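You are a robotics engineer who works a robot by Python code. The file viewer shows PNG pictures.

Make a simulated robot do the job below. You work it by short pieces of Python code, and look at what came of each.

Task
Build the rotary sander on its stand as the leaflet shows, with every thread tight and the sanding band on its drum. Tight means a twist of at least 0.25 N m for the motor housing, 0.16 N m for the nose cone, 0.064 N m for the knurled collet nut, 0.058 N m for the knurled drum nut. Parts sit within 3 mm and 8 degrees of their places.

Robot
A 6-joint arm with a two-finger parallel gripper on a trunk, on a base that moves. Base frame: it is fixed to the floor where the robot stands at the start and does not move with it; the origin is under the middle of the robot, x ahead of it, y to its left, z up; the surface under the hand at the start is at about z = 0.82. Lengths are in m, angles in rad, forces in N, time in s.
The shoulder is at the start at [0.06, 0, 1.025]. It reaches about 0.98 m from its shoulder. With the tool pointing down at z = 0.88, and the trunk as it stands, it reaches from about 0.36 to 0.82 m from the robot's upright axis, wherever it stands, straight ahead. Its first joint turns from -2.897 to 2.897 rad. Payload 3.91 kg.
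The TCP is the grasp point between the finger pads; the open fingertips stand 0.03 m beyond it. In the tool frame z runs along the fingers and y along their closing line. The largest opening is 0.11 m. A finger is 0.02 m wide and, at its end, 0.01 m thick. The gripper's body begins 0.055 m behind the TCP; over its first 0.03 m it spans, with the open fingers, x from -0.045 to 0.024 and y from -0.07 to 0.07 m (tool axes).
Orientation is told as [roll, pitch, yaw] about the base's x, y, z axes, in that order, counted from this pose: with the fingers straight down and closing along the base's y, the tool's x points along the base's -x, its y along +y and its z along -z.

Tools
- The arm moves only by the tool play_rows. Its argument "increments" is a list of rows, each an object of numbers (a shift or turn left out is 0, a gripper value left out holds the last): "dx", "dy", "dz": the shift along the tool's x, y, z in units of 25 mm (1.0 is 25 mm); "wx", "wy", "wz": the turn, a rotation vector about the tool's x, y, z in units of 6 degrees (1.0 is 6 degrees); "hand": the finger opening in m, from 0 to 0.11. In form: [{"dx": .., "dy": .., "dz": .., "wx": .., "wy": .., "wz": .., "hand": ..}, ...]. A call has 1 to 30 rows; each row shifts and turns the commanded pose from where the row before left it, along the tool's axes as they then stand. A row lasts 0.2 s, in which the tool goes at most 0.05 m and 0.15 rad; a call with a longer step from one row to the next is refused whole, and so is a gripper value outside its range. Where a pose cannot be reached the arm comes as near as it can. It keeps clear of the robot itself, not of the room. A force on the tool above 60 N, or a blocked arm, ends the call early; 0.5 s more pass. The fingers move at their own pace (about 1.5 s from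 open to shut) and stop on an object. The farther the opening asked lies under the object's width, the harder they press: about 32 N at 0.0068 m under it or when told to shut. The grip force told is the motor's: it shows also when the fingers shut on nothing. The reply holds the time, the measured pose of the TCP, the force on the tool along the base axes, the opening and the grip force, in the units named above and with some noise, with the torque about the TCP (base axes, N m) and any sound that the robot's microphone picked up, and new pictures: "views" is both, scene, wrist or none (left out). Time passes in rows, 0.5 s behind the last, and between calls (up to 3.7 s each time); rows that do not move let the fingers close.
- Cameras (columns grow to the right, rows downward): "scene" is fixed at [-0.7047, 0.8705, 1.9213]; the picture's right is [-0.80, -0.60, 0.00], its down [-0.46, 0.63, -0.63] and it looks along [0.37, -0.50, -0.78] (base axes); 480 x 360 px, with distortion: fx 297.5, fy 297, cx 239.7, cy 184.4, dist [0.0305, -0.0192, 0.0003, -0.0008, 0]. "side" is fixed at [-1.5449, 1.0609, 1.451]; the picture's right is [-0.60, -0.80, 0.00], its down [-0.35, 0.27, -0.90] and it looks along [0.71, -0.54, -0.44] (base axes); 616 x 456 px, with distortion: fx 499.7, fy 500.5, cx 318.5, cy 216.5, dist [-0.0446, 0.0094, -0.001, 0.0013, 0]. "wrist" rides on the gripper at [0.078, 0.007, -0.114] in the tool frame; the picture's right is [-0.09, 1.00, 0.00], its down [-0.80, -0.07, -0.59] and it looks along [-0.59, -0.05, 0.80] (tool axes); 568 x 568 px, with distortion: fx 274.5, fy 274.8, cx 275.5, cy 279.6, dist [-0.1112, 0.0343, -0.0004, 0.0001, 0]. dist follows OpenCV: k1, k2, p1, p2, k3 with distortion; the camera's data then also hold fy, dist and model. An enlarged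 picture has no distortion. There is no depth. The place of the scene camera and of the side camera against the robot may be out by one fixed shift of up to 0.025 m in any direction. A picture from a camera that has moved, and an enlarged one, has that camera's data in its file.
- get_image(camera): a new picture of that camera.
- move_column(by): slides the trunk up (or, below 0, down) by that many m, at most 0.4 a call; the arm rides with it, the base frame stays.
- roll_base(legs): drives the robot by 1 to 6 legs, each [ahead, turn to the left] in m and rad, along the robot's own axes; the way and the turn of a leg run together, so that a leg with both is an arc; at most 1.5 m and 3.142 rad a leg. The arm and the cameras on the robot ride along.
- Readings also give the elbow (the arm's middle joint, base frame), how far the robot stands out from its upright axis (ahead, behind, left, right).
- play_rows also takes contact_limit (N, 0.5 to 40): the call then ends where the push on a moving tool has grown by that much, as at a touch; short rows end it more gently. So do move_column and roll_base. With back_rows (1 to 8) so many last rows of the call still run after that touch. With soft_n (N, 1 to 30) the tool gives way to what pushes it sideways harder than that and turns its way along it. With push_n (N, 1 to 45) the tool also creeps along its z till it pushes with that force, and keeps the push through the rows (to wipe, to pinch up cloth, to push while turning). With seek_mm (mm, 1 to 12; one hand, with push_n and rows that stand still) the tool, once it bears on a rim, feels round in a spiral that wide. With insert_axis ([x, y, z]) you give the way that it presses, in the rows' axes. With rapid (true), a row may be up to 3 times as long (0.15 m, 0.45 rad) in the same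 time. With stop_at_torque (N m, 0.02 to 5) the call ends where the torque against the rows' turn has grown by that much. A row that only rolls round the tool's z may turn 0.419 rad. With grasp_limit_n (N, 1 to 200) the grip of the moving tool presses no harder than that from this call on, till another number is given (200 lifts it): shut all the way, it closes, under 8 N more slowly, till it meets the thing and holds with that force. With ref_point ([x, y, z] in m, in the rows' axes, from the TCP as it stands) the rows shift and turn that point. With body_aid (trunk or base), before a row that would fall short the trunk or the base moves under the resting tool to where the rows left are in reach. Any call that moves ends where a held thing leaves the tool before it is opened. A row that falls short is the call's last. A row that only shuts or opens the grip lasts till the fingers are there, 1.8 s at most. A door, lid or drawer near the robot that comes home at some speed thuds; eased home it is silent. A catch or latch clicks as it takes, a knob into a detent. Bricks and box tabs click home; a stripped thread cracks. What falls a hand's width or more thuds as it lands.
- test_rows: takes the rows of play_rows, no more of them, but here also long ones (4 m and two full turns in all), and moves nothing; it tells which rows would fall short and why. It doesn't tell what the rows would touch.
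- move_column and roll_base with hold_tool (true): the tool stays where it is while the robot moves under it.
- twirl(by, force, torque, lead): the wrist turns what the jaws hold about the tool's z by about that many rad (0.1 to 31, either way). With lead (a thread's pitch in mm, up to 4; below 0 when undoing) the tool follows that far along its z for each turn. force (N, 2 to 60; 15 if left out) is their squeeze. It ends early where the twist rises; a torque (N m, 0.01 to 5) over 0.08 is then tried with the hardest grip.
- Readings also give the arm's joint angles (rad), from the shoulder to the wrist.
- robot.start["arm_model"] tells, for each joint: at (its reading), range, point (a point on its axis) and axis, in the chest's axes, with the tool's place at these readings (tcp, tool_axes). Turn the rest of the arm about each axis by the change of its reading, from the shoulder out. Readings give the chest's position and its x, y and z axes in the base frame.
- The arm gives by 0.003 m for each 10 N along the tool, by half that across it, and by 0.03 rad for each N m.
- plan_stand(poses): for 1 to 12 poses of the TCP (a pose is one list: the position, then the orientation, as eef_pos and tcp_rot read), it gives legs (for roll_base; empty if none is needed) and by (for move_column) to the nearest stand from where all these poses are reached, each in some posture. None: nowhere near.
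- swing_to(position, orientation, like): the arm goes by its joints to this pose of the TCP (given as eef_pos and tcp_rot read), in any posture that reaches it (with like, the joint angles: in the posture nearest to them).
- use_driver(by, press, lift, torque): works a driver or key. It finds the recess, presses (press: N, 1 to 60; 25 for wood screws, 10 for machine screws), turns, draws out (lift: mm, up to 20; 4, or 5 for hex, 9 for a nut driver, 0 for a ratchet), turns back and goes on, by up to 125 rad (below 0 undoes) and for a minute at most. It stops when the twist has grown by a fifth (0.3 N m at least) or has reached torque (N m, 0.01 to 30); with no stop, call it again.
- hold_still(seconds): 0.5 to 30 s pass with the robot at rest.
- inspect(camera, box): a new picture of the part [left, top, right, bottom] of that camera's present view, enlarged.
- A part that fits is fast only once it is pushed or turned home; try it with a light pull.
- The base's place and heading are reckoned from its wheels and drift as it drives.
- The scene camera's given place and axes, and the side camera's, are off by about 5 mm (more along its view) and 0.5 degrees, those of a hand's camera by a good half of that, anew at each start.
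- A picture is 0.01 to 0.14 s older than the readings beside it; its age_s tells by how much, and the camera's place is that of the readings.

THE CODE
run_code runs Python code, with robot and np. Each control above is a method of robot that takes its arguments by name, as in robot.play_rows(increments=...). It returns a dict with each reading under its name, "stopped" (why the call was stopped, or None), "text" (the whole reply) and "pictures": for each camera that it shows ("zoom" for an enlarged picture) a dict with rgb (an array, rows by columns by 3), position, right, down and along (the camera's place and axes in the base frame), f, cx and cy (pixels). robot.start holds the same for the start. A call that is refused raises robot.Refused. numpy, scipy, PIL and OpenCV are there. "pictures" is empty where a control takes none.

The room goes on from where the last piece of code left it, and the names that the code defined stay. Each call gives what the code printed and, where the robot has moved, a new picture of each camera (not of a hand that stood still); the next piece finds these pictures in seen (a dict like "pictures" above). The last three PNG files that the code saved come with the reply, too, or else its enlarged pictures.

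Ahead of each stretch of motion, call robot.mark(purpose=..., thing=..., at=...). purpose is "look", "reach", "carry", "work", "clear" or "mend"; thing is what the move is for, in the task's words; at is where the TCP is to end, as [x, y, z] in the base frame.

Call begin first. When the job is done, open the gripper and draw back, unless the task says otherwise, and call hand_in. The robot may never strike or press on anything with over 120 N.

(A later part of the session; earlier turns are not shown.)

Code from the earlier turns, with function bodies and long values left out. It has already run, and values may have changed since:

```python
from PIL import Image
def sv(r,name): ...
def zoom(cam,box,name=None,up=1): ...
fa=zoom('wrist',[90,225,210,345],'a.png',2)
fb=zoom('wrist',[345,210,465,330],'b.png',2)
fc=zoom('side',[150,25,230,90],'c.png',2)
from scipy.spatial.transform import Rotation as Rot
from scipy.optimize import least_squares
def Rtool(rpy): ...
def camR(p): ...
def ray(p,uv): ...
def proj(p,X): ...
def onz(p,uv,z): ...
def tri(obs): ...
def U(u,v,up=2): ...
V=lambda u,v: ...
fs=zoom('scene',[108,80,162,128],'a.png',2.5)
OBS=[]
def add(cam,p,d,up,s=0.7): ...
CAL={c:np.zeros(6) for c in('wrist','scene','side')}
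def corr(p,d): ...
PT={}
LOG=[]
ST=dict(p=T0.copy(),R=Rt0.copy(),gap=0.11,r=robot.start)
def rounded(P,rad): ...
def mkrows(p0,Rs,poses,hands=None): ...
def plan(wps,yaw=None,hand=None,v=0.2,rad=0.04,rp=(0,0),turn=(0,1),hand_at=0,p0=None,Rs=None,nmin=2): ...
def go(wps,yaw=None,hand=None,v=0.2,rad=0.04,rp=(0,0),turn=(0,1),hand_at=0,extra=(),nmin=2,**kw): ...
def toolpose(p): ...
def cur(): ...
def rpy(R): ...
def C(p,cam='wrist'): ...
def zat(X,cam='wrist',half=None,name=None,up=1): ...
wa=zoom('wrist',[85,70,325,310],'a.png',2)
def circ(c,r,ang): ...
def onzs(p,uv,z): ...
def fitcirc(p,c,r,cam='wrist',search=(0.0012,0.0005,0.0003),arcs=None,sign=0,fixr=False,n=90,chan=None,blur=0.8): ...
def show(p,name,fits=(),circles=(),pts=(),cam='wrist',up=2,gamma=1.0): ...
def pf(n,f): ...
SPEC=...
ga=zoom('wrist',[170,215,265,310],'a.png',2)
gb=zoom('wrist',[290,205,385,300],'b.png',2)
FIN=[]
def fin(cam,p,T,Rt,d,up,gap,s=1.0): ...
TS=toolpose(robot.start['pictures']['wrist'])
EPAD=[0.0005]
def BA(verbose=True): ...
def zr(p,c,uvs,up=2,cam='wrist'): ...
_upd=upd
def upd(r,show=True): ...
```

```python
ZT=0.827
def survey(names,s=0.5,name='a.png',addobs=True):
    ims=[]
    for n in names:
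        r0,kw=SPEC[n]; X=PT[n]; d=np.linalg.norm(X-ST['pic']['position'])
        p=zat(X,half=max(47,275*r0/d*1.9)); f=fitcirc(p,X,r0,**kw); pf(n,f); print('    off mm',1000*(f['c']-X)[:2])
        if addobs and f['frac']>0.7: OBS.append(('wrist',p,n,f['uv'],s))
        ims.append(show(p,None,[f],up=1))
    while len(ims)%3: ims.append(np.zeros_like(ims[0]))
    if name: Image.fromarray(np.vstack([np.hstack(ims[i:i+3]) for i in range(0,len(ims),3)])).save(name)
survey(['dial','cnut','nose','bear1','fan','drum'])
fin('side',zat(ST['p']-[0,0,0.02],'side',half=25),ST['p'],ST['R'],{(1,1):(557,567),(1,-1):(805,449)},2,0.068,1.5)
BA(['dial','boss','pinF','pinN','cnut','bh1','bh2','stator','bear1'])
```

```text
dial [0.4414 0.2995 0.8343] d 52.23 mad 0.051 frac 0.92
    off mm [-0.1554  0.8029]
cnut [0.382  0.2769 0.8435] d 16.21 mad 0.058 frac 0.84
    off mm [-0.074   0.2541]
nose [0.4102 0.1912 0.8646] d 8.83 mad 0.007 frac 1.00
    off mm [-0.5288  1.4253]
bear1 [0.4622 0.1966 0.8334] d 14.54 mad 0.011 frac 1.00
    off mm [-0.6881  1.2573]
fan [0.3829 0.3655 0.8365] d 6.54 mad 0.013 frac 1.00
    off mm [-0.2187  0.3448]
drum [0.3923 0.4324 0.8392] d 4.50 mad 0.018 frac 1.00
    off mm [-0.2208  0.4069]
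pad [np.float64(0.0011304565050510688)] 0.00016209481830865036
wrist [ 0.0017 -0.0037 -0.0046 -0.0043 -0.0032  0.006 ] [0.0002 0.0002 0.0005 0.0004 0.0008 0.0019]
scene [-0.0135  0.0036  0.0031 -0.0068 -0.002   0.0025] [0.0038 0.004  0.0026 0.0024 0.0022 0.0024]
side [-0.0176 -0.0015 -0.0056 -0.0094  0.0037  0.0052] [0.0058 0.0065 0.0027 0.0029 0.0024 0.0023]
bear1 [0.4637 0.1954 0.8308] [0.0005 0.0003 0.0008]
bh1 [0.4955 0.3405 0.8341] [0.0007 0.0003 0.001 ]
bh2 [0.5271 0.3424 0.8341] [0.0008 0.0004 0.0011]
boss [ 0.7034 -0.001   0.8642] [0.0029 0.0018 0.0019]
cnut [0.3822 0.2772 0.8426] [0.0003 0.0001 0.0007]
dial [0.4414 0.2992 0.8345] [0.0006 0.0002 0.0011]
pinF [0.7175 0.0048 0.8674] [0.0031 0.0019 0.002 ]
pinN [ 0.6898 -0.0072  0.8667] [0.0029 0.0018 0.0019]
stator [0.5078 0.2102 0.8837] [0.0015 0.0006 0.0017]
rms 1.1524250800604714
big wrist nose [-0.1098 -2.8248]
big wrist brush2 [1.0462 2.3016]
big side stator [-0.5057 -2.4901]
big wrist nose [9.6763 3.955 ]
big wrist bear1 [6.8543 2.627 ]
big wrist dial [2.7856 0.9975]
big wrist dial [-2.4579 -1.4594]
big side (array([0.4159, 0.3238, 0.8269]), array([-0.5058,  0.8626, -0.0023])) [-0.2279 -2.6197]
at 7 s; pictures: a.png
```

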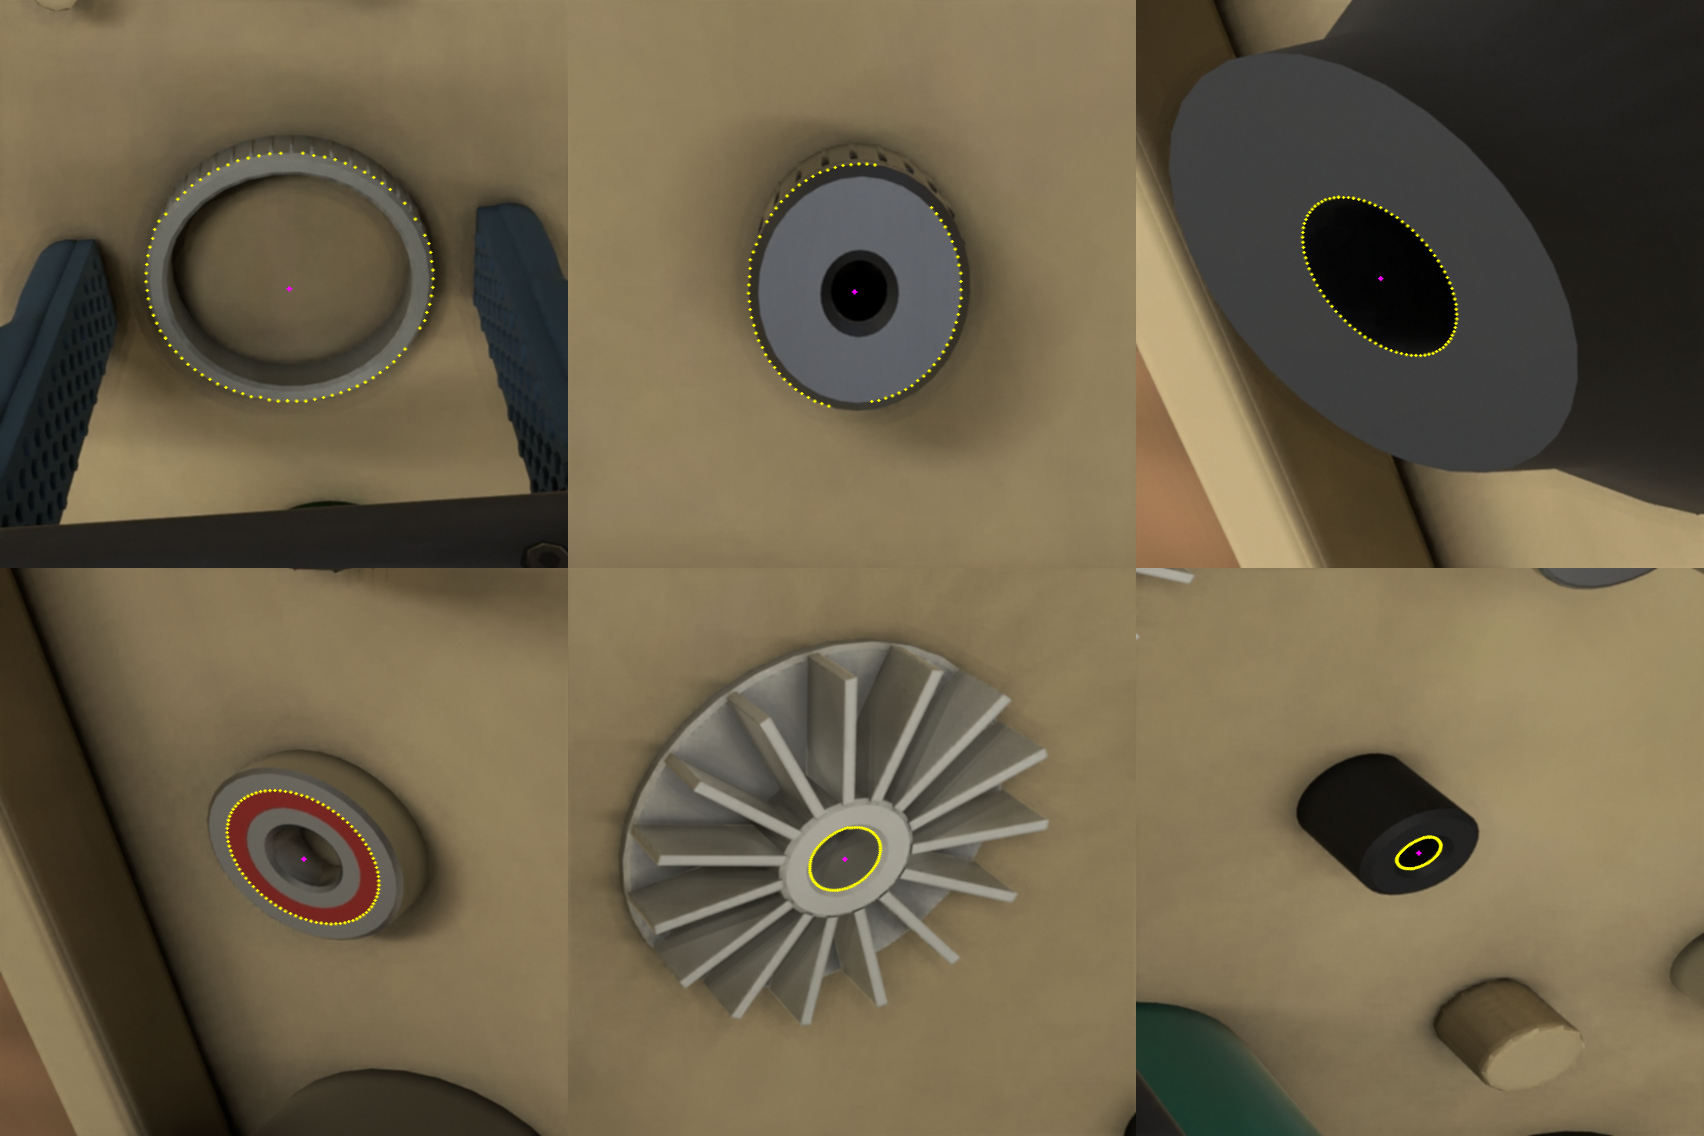

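```python
OBS[:]=[o for o in OBS if not(o[2]=='cnut' and o[0]=='wrist' and o[1]['position'][2]<0.98)]
SPEC['cnut']=(0.0076,dict(sign=-1,search=(0.0004,0.0003)))
p=zat(PT['cnut']); f=fitcirc(p,PT['cnut'],0.0076,sign=-1,search=(0.0006,0.0003)); pf('cnut',f); OBS.append(('wrist',p,'cnut',f['uv'],0.5))
def vkey(p): return tuple(np.round(p['position'],4))
def BA2(intr=False,pv=None,verbose=()):
    names=sorted({o[2] for o in OBS}); names=[n for n in names if sum(o[2]==n for o in OBS)>1]
    ob=[o for o in OBS if o[2] in names]; cams=list(CAL); views=sorted({vkey(o[1]) for o in ob if o[0]=='wrist'},key=lambda k:-k[2]); nv=len(views)
    def res(x):
        D={c:x[6*i:6*i+6] for i,c in enumerate(cams)}; I=x[19:22]; VV=x[22:22+6*nv].reshape(-1,6); P=dict(zip(names,x[22+6*nv:].reshape(-1,3))); out=[]; cache={}
        def pr(c,p,X,fing=False):
            k=(id(p),fing)
            if k not in cache:
                q=corr(p,D[c])
                if c=='wrist' and not fing and vkey(p) in views:
                    v=VV[views.index(vkey(p))]; T=toolpose(p)[0]; dR=Rot.from_rotvec(v[3:]).as_matrix(); q['position']=T+v[:3]+dR@(q['position']-T)
                    for a in('right','down','along'): q[a]=dR@q[a]
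                cache[k]=q
            uv=proj(cache[k],X)
            if c=='wrist':
                n=(uv-[p['cx'],p['cy']])/p['f']; n=n*(1+I[0]+I[2]*(n@n))*[1,1+I[1]]; uv=n*p['f']+[p['cx'],p['cy']]
            return uv
        for c,p,n,uv,s in ob: out+=list((pr(c,p,P[n])-uv)/s)
        for c,p,X,uv,s in FIN: out+=list((pr(c,p,X[0]+x[18]*X[1],True)-uv)/s)
        out+=list(D['wrist'][:3]/0.003)+list(D['wrist'][3:]/0.005)
        for c in('scene','side'): out+=list(D[c][:3]/0.018)+list(D[c][3:]/0.009)
        out+=list(I/(0.01 if intr else 1e-6)); out+=list((VV/np.repeat(pv or (1e-6,1e-6),3)).ravel())
        return np.array(out)
    x0=np.concatenate([CAL[c] for c in cams]+[EPAD,np.zeros(3+6*nv)]+[PT[n] for n in names])
    s=least_squares(res,x0,loss='soft_l1',x_scale=0.001); r=s.fun
    print('cost',s.cost,'wrist',s.x[:6],'pad',s.x[18],'intr',s.x[19:22]); 
    if pv: print(s.x[22:22+6*nv].reshape(-1,6))
    for i,o in enumerate(ob):
        if np.hypot(*r[2*i:2*i+2])>2: print('big',o[0],o[2],r[2*i:2*i+2])
    P=dict(zip(names,s.x[22+6*nv:].reshape(-1,3))); print({n:P[n] for n in verbose})
    return s,P
vb=['dial','bear1','nose','cnut','bh1','boss']
BA2(verbose=vb); BA2(intr=True,verbose=vb); BA2(pv=(0.001,0.003),verbose=vb);
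```

```text
cnut [0.3822 0.2776 0.8426] d 15.51 mad 0.008 frac 1.00
cost 67.9061265126518 wrist [ 0.0016 -0.0037 -0.0045 -0.0042 -0.0025  0.0064] pad 0.001113396017042131 intr [0. 0. 0.]
big wrist nose [-0.3043 -2.3972]
big wrist brush2 [1.1041 2.2241]
big side stator [-0.4378 -2.4115]
big wrist nose [10.2216  3.9846]
big wrist bear1 [7.3495 2.2036]
big wrist cnut [4.1054 3.9543]
big wrist dial [3.0896 1.52  ]
big wrist drum [1.9629 0.7307]
big wrist dial [-1.5077 -1.3464]
{'dial': array([0.4415, 0.2993, 0.8342]), 'bear1': array([0.4634, 0.1956, 0.8311]), 'nose': array([0.4109, 0.1899, 0.8625]), 'cnut': array([0.3822, 0.2775, 0.8428]), 'bh1': array([0.4956, 0.3406, 0.8339]), 'boss': array([ 0.7026, -0.0005,  0.8649])}
cost 57.7201035320498 wrist [ 0.0015 -0.0035 -0.0056 -0.0023 -0.002   0.0078] pad 0.0010230111574078102 intr [0.0083 0.0014 0.006 ]
big wrist brush2 [1.5389 3.2667]
big side stator [-0.3734 -3.1785]
big wrist nose [9.6046 1.5357]
big wrist bear1 [6.9596 0.2826]
big wrist cnut [3.4585 1.1477]
big wrist dial [2.464  0.7233]
{'dial': array([0.4415, 0.2993, 0.8343]), 'bear1': array([0.4629, 0.1962, 0.8316]), 'nose': array([0.4108, 0.1905, 0.8631]), 'cnut': array([0.3822, 0.2775, 0.8434]), 'bh1': array([0.4952, 0.3403, 0.8341]), 'boss': array([0.6996, 0.002 , 0.8654])}
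cost 19.34452962257606 wrist [ 0.0013 -0.0035 -0.0052 -0.0028 -0.0001  0.0017] pad 0.0012829765863569638 intr [-0. -0.  0.]
[[ 0.0001 -0.0002  0.0001 -0.     -0.0011  0.0001]
 [ 0.0001  0.0008 -0.0003  0.0015 -0.0005  0.0007]
 [-0.0001  0.0003  0.0002 -0.0013  0.0009  0.0001]]
big wrist brush2 [1.239  2.3139]
{'dial': array([0.4411, 0.2996, 0.8348]), 'bear1': array([0.4631, 0.1961, 0.8326]), 'nose': array([0.411 , 0.1902, 0.864 ]), 'cnut': array([0.3819, 0.2774, 0.8433]), 'bh1': array([0.4943, 0.3412, 0.8352]), 'boss': array([0.7019, 0.0016, 0.8678])}
at 7 s; pictures: 066_zoom.png
```

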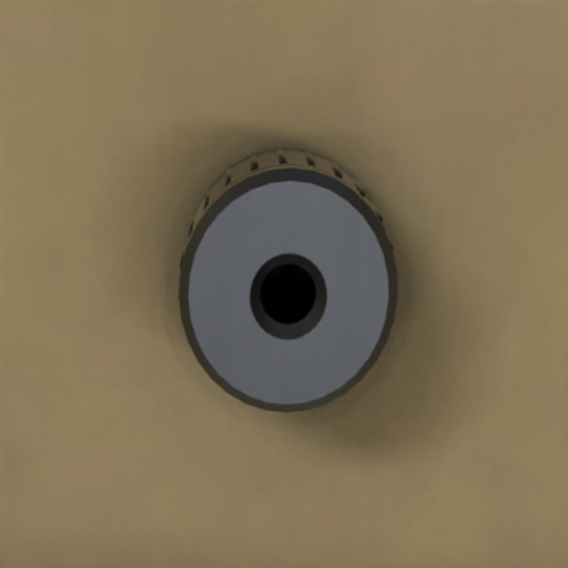

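```python
for l in LOG: print(l['eef_pos'],l['tcp_rot'],l['joint angles'],l['chest position'],l['elbow'])
views=sorted({vkey(o[1]) for o in OBS if o[0]=='wrist'},key=lambda k:-k[2]); print(views)
eefs=[robot.start['eef_pos'],LOG[4]['eef_pos'],LOG[-1]['eef_pos']]
O0,F0=list(OBS),list(FIN)
for al in (1.0,0.5):
    sh={}
    for o in O0:
        if o[0]=='wrist': sh[vkey(o[1])]=al*(np.array(eefs[views.index(vkey(o[1]))])-toolpose(o[1])[0]+[0.0012,0.0016,-0.0003])
    cache={}
    def mv(p):
        if id(p) not in cache: q=dict(p); q['position']=p['position']+sh[vkey(p)]; cache[id(p)]=q
        return cache[id(p)]
    OBS[:]=[(o[0],mv(o[1]))+o[2:] if o[0]=='wrist' else o for o in O0]
    FIN[:]=[(o[0],mv(o[1]),(o[2][0]+sh[vkey(o[1])],o[2][1]))+o[3:] if o[0]=='wrist' else o for o in F0]
    print(al); BA2(verbose=vb)
OBS[:]=O0; FIN[:]=F0
```

```text
[0.4372, 0.2966, 0.9223] [0.005, -0.001, 0.521] [-0.663, 0.426, 0.0, 1.969, 0.007, 0.745, 0.136] [0.0, -0.0004, 1.0245] [0.2195, 0.1273, 1.3754]
[0.4373, 0.2967, 0.922] [0.003, -0.003, 0.52] [-0.663, 0.426, 0.0, 1.969, 0.005, 0.744, 0.138] [0.0001, -0.0004, 1.0244] [0.2195, 0.1273, 1.3754]
[0.4373, 0.2967, 0.9221] [0.003, -0.003, 0.52] [-0.663, 0.424, 0.0, 1.969, 0.005, 0.745, 0.14] [0.0001, -0.0004, 1.0244] [0.2195, 0.1273, 1.3754]
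[0.4373, 0.2967, 0.9221] [0.005, -0.003, 0.52] [-0.663, 0.424, 0.0, 1.969, 0.005, 0.745, 0.14] [0.0001, -0.0004, 1.0244] [0.2195, 0.1273, 1.3754]
[0.4373, 0.2967, 0.9221] [0.005, -0.003, 0.52] [-0.663, 0.424, 0.0, 1.969, 0.005, 0.745, 0.14] [0.0001, -0.0004, 1.0244] [0.2195, 0.1273, 1.3754]
[0.4412, 0.2976, 0.8673] [-0.005, 0.005, 0.528] [-0.665, 0.539, 0.0, 1.977, -0.007, 0.632, 0.143] [0.0002, -0.0004, 1.0245] [0.2488, 0.1439, 1.3471]
[0.4405, 0.298, 0.8574] [-0.003, 0.005, 0.528] [-0.665, 0.552, 0.0, 1.984, -0.007, 0.611, 0.141] [0.0001, -0.0005, 1.0244] [0.2486, 0.1497, 1.3441]
[(np.float64(0.2548), np.float64(0.2815), np.float64(1.192)), (np.float64(0.3675), np.float64(0.2644), np.float64(1.0364)), (np.float64(0.371), np.float64(0.2664), np.float64(0.9711))]
1.0
cost 60.44594560265239 wrist [ 0.0012 -0.0035 -0.0053 -0.0031  0.      0.0007] pad 0.0013125785763543115 intr [0. 0. 0.]
big wrist pegB [-2.1889 -0.8176]
big side dial [ 0.3556 -2.0359]
big wrist nose [-0.7176  4.6098]
big wrist bear1 [0.0744 4.2735]
big wrist cnut [-0.5167  5.3599]
big wrist dial [0.1185 3.8877]
big wrist fan [1.2558 4.0922]
big wrist drum [3.3812 4.7119]
big wrist dial [-0.1047 -2.388 ]
{'dial': array([0.441 , 0.2992, 0.835 ]), 'bear1': array([0.4634, 0.1957, 0.8324]), 'nose': array([0.4111, 0.1898, 0.8637]), 'cnut': array([0.382 , 0.2771, 0.8431]), 'bh1': array([0.4945, 0.341 , 0.8346]), 'boss': array([0.7027, 0.001 , 0.8679])}
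0.5
cost 56.23740143895428 wrist [ 0.0014 -0.0036 -0.0047 -0.0036 -0.0013  0.0042] pad 0.0011715600004227255 intr [0. 0. 0.]
big side dial [ 0.2139 -2.1672]
big wrist nose [3.4276 4.4621]
big wrist bear1 [2.826  3.6489]
big wrist cnut [1.438  4.6837]
big wrist dial [1.2999 2.6584]
big wrist fan [1.2149 2.4891]
big wrist drum [2.3859 2.6811]
big wrist dial [-0.9666 -1.8289]
{'dial': array([0.4413, 0.2993, 0.8345]), 'bear1': array([0.4636, 0.1955, 0.8312]), 'nose': array([0.4111, 0.1897, 0.8627]), 'cnut': array([0.3821, 0.2773, 0.8428]), 'bh1': array([0.4951, 0.3408, 0.8341]), 'boss': array([ 0.7031, -0.0002,  0.8655])}
at 7 s; pictures: none, as the robot has not moved
```

```python
def BAF(verbose=()):
    for n in {o[2] for o in OBS}:
        if n not in PT and sum(o[2]==n for o in OBS)>1: PT[n]=tri([(C(o[1],o[0]),o[3]) for o in OBS if o[2]==n])[0]
    s,P=BA2(pv=(0.0005,0.002),verbose=verbose)
    for i,c in enumerate(CAL): CAL[c]=s.x[6*i:6*i+6]
    EPAD[0]=s.x[18]; PT.update(P)
BAF(vb)
CMD=dict(p=np.array([0.4414,0.2994,0.857]),R=Rtool([-0.0015,0.0006,0.5256]))
def apply_rows(rows,p,R):
    out=[]
    for w in rows:
        p=p+R@np.array([w.get('dx',0),w.get('dy',0),w.get('dz',0)])*0.025; R=R@Rot.from_rotvec(np.radians(6)*np.array([w.get('wx',0),w.get('wy',0),w.get('wz',0)])).as_matrix(); out.append((p,R))
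    return out
import re
def play(rows,**kw):
    r=robot.play_rows(increments=rows,**kw); tr=[(CMD['p'],CMD['R'])]+apply_rows(rows,CMD['p'],CMD['R']); upd(r)
    if r['stopped']:
        m=re.search(r'row (\d+)',r['stopped']); i=min(int(m.group(1)),len(rows)) if m else len(rows)
        a,b=tr[max(i-1,0)][0],tr[i][0]; d=b-a; n=np.linalg.norm(d)
        CMD['p']=a+d/n*((ST['p']-a)@d/n) if n>1e-6 else b; CMD['R']=tr[i][1]
    else: CMD['p'],CMD['R']=tr[-1]
    print('   err mm',1000*(ST['p']-CMD['p']),'cmd rpy',rpy(CMD['R']))
    return r
def go(wps,yaw=None,hand=None,v=0.2,rad=0.04,rp=(0,0),turn=(0,1),hand_at=0,extra=(),nmin=2,**kw):
    return play(plan(wps,yaw,hand,v,rad,rp,turn,hand_at,p0=CMD['p'],Rs=CMD['R'],nmin=nmin)+list(extra),**kw)
def grip(f=15,pre=()): return play(list(pre)+[dict(hand=0.0)],grasp_limit_n=f)
r=grip(15,pre=[dict(dz=-0.04)])
def intool(p,X):
    T,R=toolpose(p); return R.T@(X-T)
p=zat(PT['dial'],half=70); f=fitcirc(p,PT['dial'],0.026,sign=-1,chan=(0,0,1)); pf('dial',f); print(intool(p,f['c'])); show(p,'a.png',[f]);
```

```text
cost 20.536910599293677 wrist [ 0.0014 -0.0036 -0.0051 -0.0033 -0.0006  0.0017] pad 0.001256488153049421 intr [-0.  0.  0.]
[[ 0.0001 -0.0002  0.0001 -0.0001 -0.0009 -0.0002]
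 [ 0.0001  0.0006 -0.0003  0.0013 -0.0003  0.0005]
 [-0.      0.0001  0.0002 -0.0012  0.0008 -0.0001]]
big wrist brush2 [1.2564 2.3442]
{'dial': array([0.4412, 0.2995, 0.8348]), 'bear1': array([0.4631, 0.196 , 0.8326]), 'nose': array([0.411 , 0.1901, 0.8639]), 'cnut': array([0.382 , 0.2773, 0.8432]), 'bh1': array([0.4945, 0.341 , 0.8351]), 'boss': array([0.7018, 0.0014, 0.8679])}
t 8.9 TCP [0.4421 0.299  0.8582] rpy [-0.0032  0.0028  0.5237] | eef [0.4407, 0.298, 0.8588] F [0.9, -0.4, 0.3] T [0.03, 0.05, 0.01] gap 0.0513 grip 15.0 stop None
   err mm [ 0.6903 -0.4294  0.2029] cmd rpy [-0.0015  0.0006  0.5256]
dial [0.4422 0.2988 0.8348] d 52.73 mad 0.046 frac 0.78
[-0.0001 -0.0002  0.0233]
at 9 s; pictures: scene, wrist, side, a.png
```

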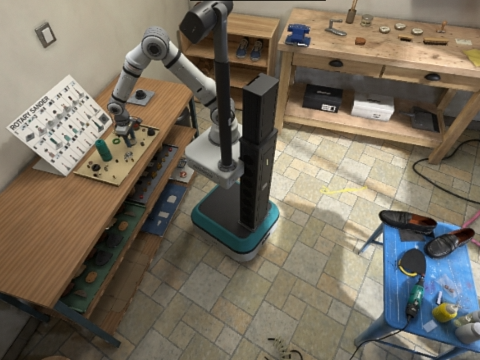

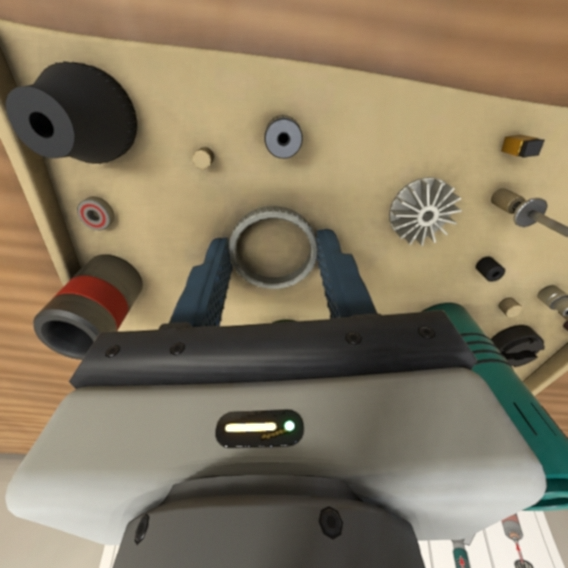

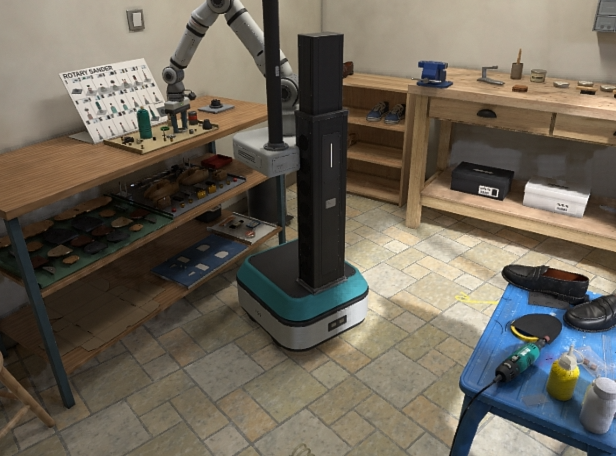

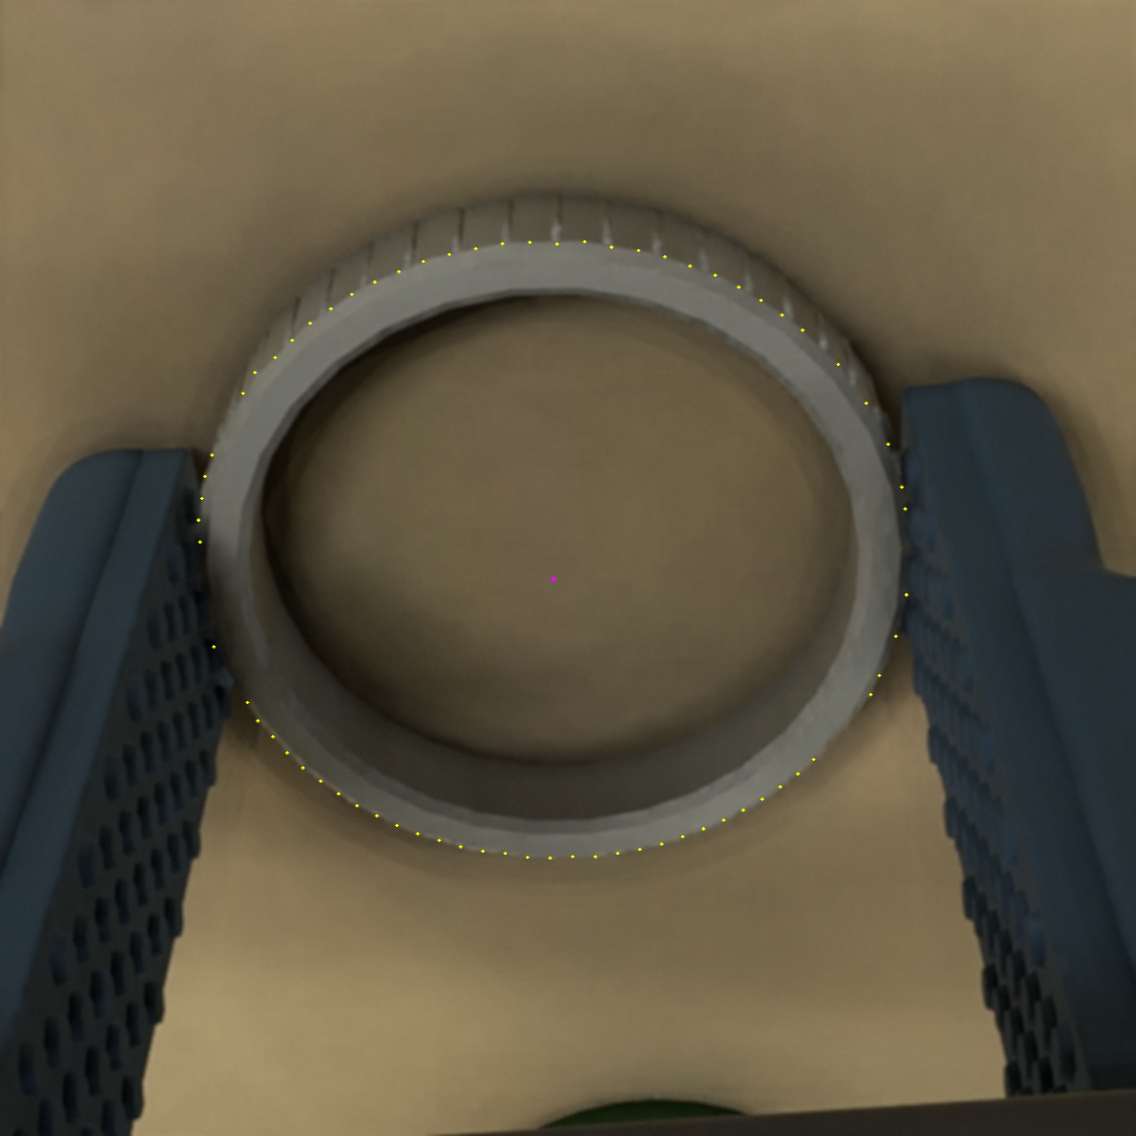

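```python
YS=np.radians(-25)
robot.mark(purpose='carry',thing='speed dial ring',at=[0.7018,0.0014,0.878])
r=go([[0.4415,0.299,0.945],[0.69,0.015,0.945],[0.7018,0.0014,0.915]],yaw=YS,v=0.25,turn=(0.1,0.95))
ws=zat(PT['boss'],half=70,name='a.png',up=2)
zat(PT['boss'],'side',half=25,name='b.png',up=2);
```

```text
t 12.0 TCP [0.7021 0.0013 0.9161] rpy [ 0.0009 -0.0041 -0.4339] | eef [0.7003, -0.0005, 0.9162] F [0.0, -0.6, 0.1] T [0.01, 0.0, 0.01] gap 0.0513 grip 15.1 stop None
   err mm [ 0.3407 -0.1399  1.112 ] cmd rpy [ 0.      0.     -0.4363]
at 12 s; pictures: scene, wrist, side, a.png, b.png
```

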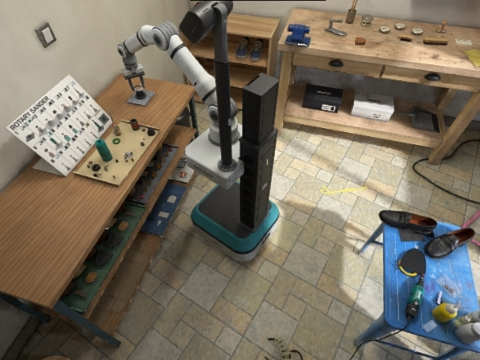

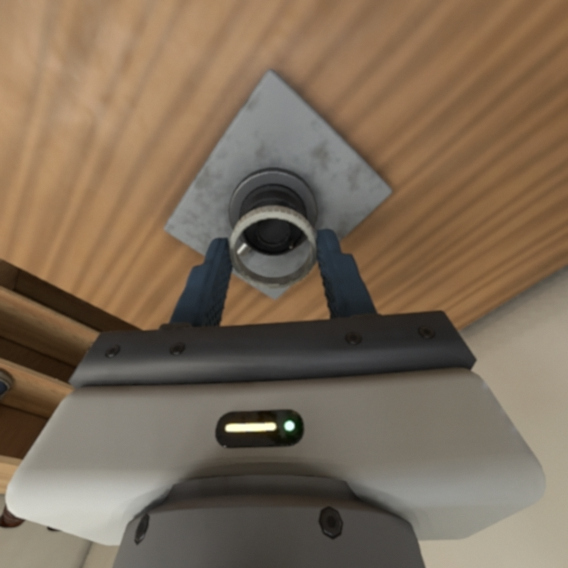

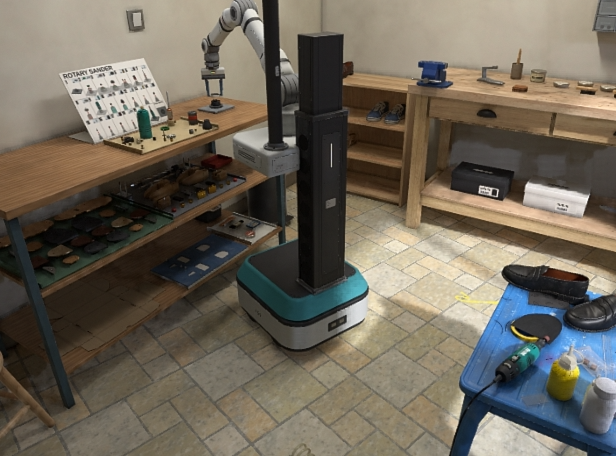

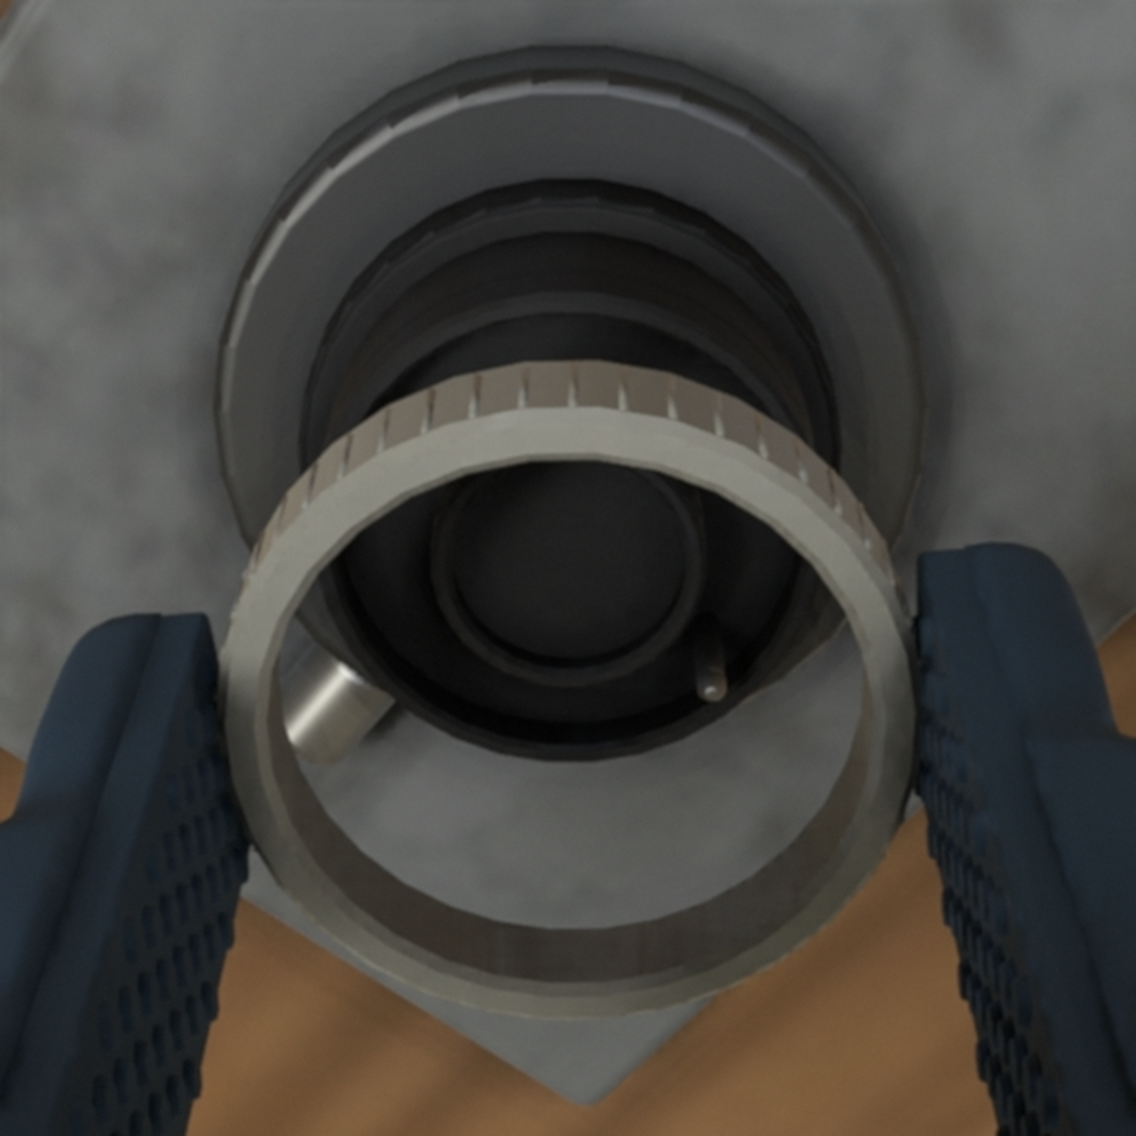

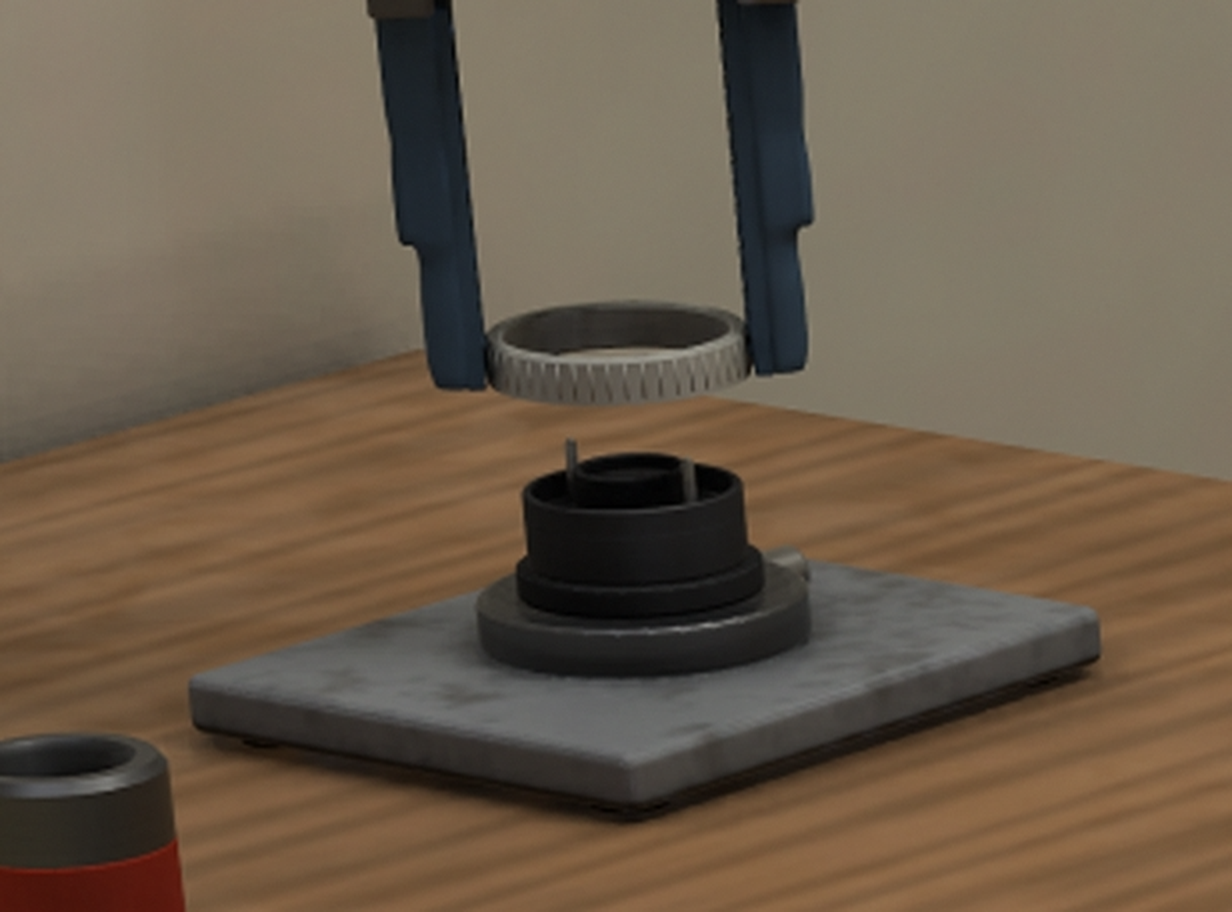

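```python
ds=zat(PT['boss'],'side',half=25)
fin('side',ds,ST['p'],ST['R'],{(1,1):(484,389),(1,-1):(757,375)},2,0.0513,1.5)
add('wrist',ws,dict(pinF=(712,692),boss=(567,561)),2,1.5)
BAF(['boss','pinF','pinN'])
B=PT['boss']
fb_=fitcirc(ws,B,0.011,sign=-1,arcs=[(-140,90)]); pf('boss outer',fb_)
fi_=fitcirc(ws,B,0.0098,sign=1,arcs=[(-140,90)]); pf('boss inner',fi_)
for z in (0.863,0.864,0.865,0.866):
    fr=fitcirc(ws,[B[0],B[1],z],0.0215,sign=1,arcs=[(-70,20)]); pf('rim far',fr)
cs=[([B[0],B[1],0.865],0.0215),(B,0.011),([B[0],B[1],0.850],0.024),([B[0],B[1],0.844],0.031)]
show(ws,'a.png',[fb_,fr],circles=cs,gamma=0.55); show(ds,'b.png',circles=cs+[(ST['p']+ST['R'][:,2]*0.0233,0.026),(ST['p']+ST['R'][:,2]*0.0312,0.026)],cam='side',gamma=0.6);
```

```text
cost 21.23105714913673 wrist [ 0.0014 -0.0036 -0.005  -0.0031 -0.0007  0.002 ] pad 0.0012265384753558848 intr [0. 0. 0.]
[[ 0.0001 -0.0002  0.0001 -0.     -0.0009 -0.0003]
 [ 0.0001  0.0006 -0.0003  0.0014 -0.0003  0.0003]
 [ 0.0001  0.0001  0.      0.0001 -0.0001 -0.    ]
 [-0.0001  0.0001  0.0002 -0.0011  0.0008 -0.0002]]
big wrist brush2 [1.2861 2.3944]
{'boss': array([0.7   , 0.0022, 0.8683]), 'pinF': array([0.7155, 0.0074, 0.8709]), 'pinN': array([ 0.6873, -0.0044,  0.8704])}
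boss outer [0.7003 0.0017 0.8683] d 22.45 mad 0.052 frac 0.98
boss inner [0.6999 0.002  0.8683] d 19.90 mad 0.043 frac 0.90
rim far [0.7006 0.0018 0.863 ] d 43.96 mad 0.025 frac 1.00
rim far [0.7002 0.002  0.864 ] d 43.65 mad 0.024 frac 1.00
rim far [0.6998 0.0023 0.865 ] d 43.41 mad 0.025 frac 1.00
rim far [0.6994 0.0025 0.866 ] d 43.13 mad 0.024 frac 1.00
at 12 s; pictures: a.png, b.png
```

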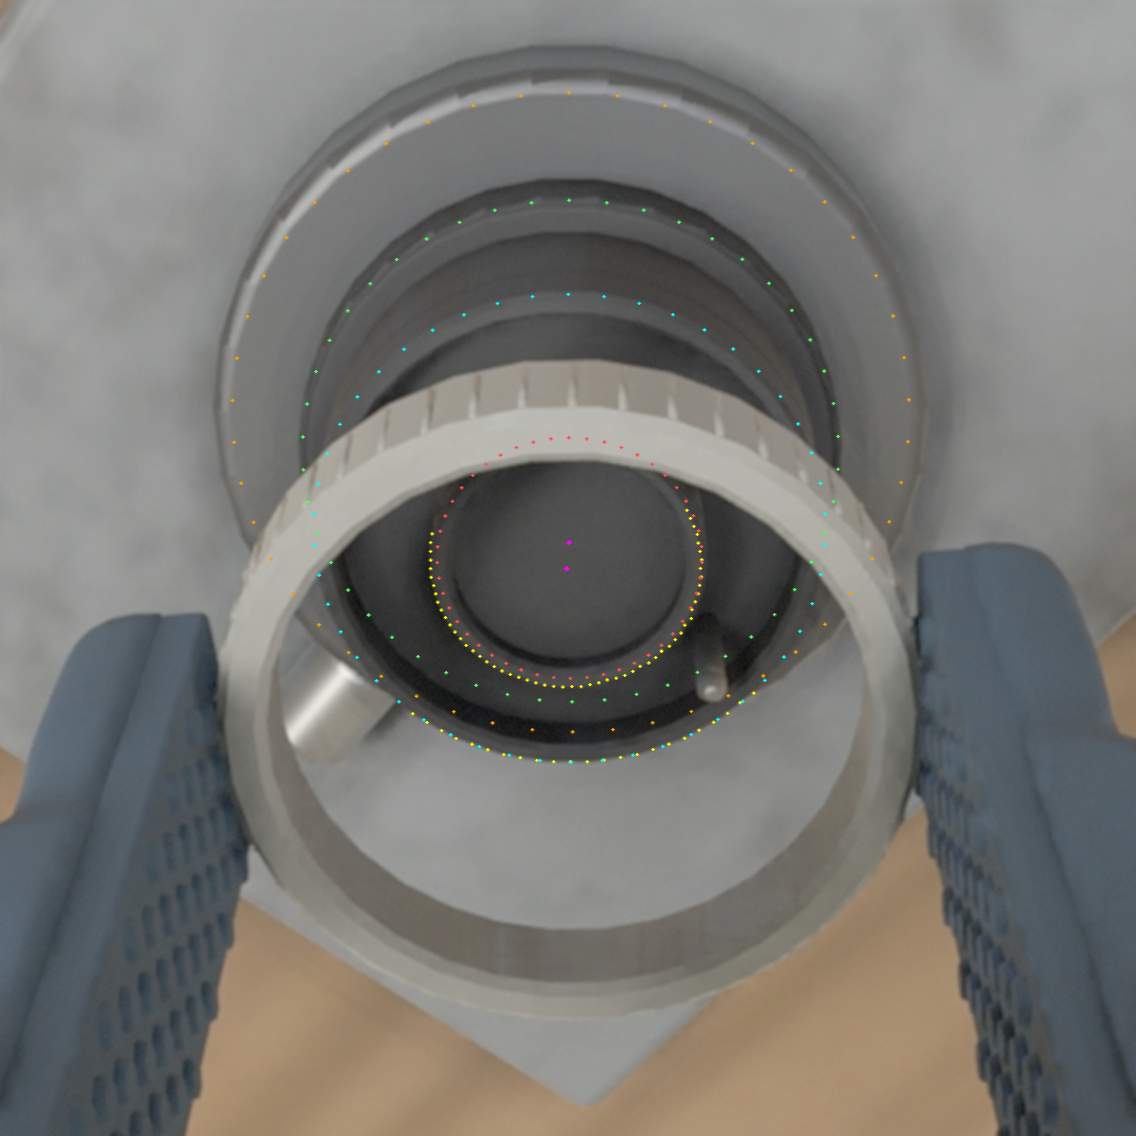

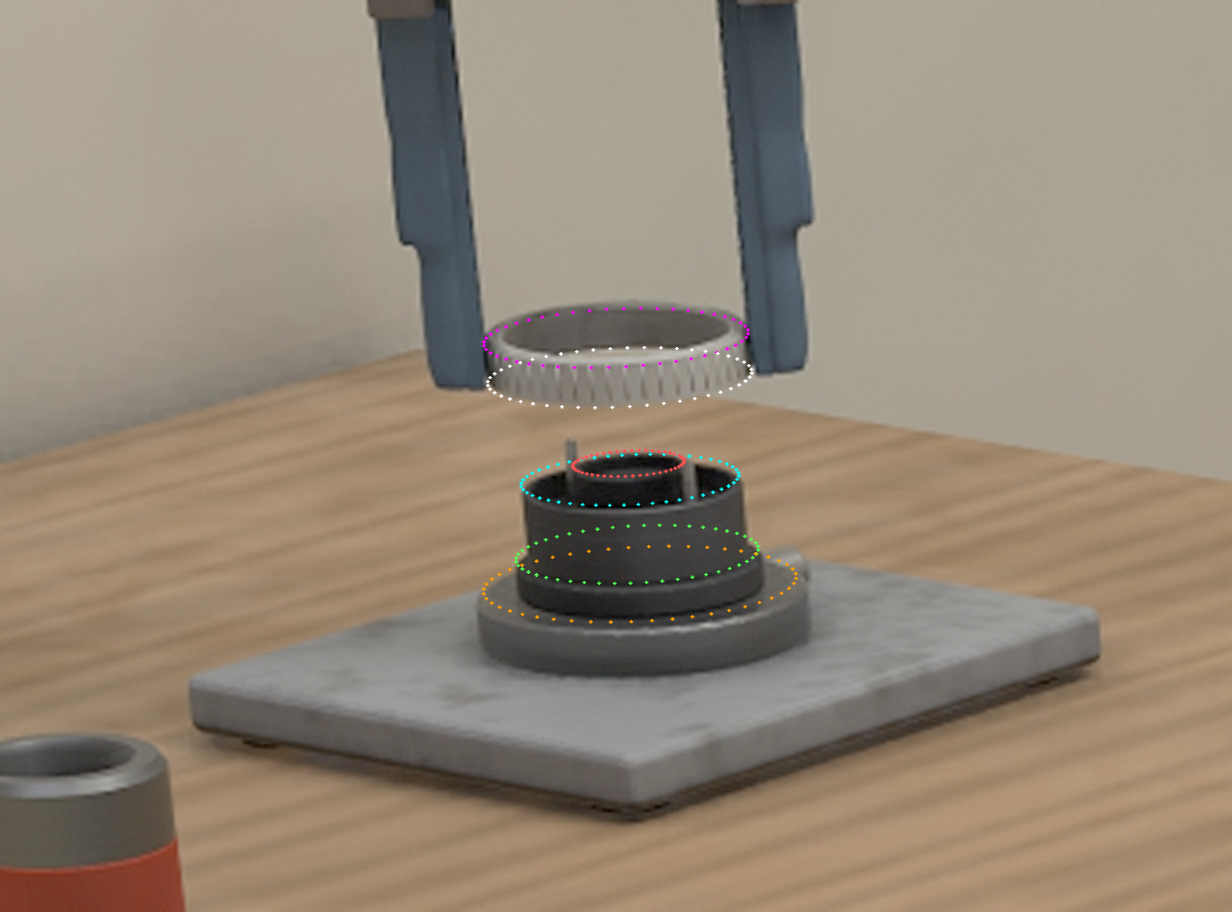

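```python
def held(pt): return ST['p']+ST['R']@np.array(pt)
def aim(xy,pt,zb,v=0.03,lead=0.6,**kw):
    """bring tool-fixed point pt over xy and to height zb (by measured offsets)"""
    h=held(pt); d=np.array([xy[0]-h[0],xy[1]-h[1],zb-h[2]]); print('aim d mm',1000*d)
    return go([CMD['p']+d*[1,1,lead],CMD['p']+d],v=v,rad=0.002,rp=rpy(CMD['R'])[:2],**kw)
PB=[-0.0001,-0.0002,0.0312]
r=aim([0.7003,0.0019],PB,0.8665)
ws=zat([0.7003,0.0019,0.864],half=70)
fr=fitcirc(ws,[0.7003,0.0019,0.8637],0.02185,sign=1,arcs=[(-70,20)],fixr=True); pf('rim far',fr); print(held(PB))
ds=zat(PT['boss'],'side',half=25)
A=np.array([0.7003,0.0019])
cs=[([*A,0.8637],0.02185),([*A,0.868],0.0113),([*A,0.849],0.024),([*A,0.843],0.031),(held(PB),0.0222)]
show(ws,'a.png',[fr],circles=cs,gamma=0.55); show(ds,'b.png',cam='side',gamma=0.6);
```

```text
aim d mm [ -1.9737   0.8922 -18.4125]
t 13.5 TCP [0.7001 0.0027 0.8968] rpy [-0.0005 -0.0029 -0.4354] | eef [0.6983, -0.0001, 0.897] F [-0.2, 0.3, -0.1] T [-0.03, 0.01, 0.0] gap 0.0513 grip 14.0 stop None
   err mm [0.2642 0.3791 0.2396] cmd rpy [ 0.      0.     -0.4363]
rim far [0.7008 0.0023 0.8637] d 43.70 mad 0.029 frac 1.00
[0.7002 0.0024 0.8656]
at 14 s; pictures: scene, wrist, side, a.png, b.png
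```

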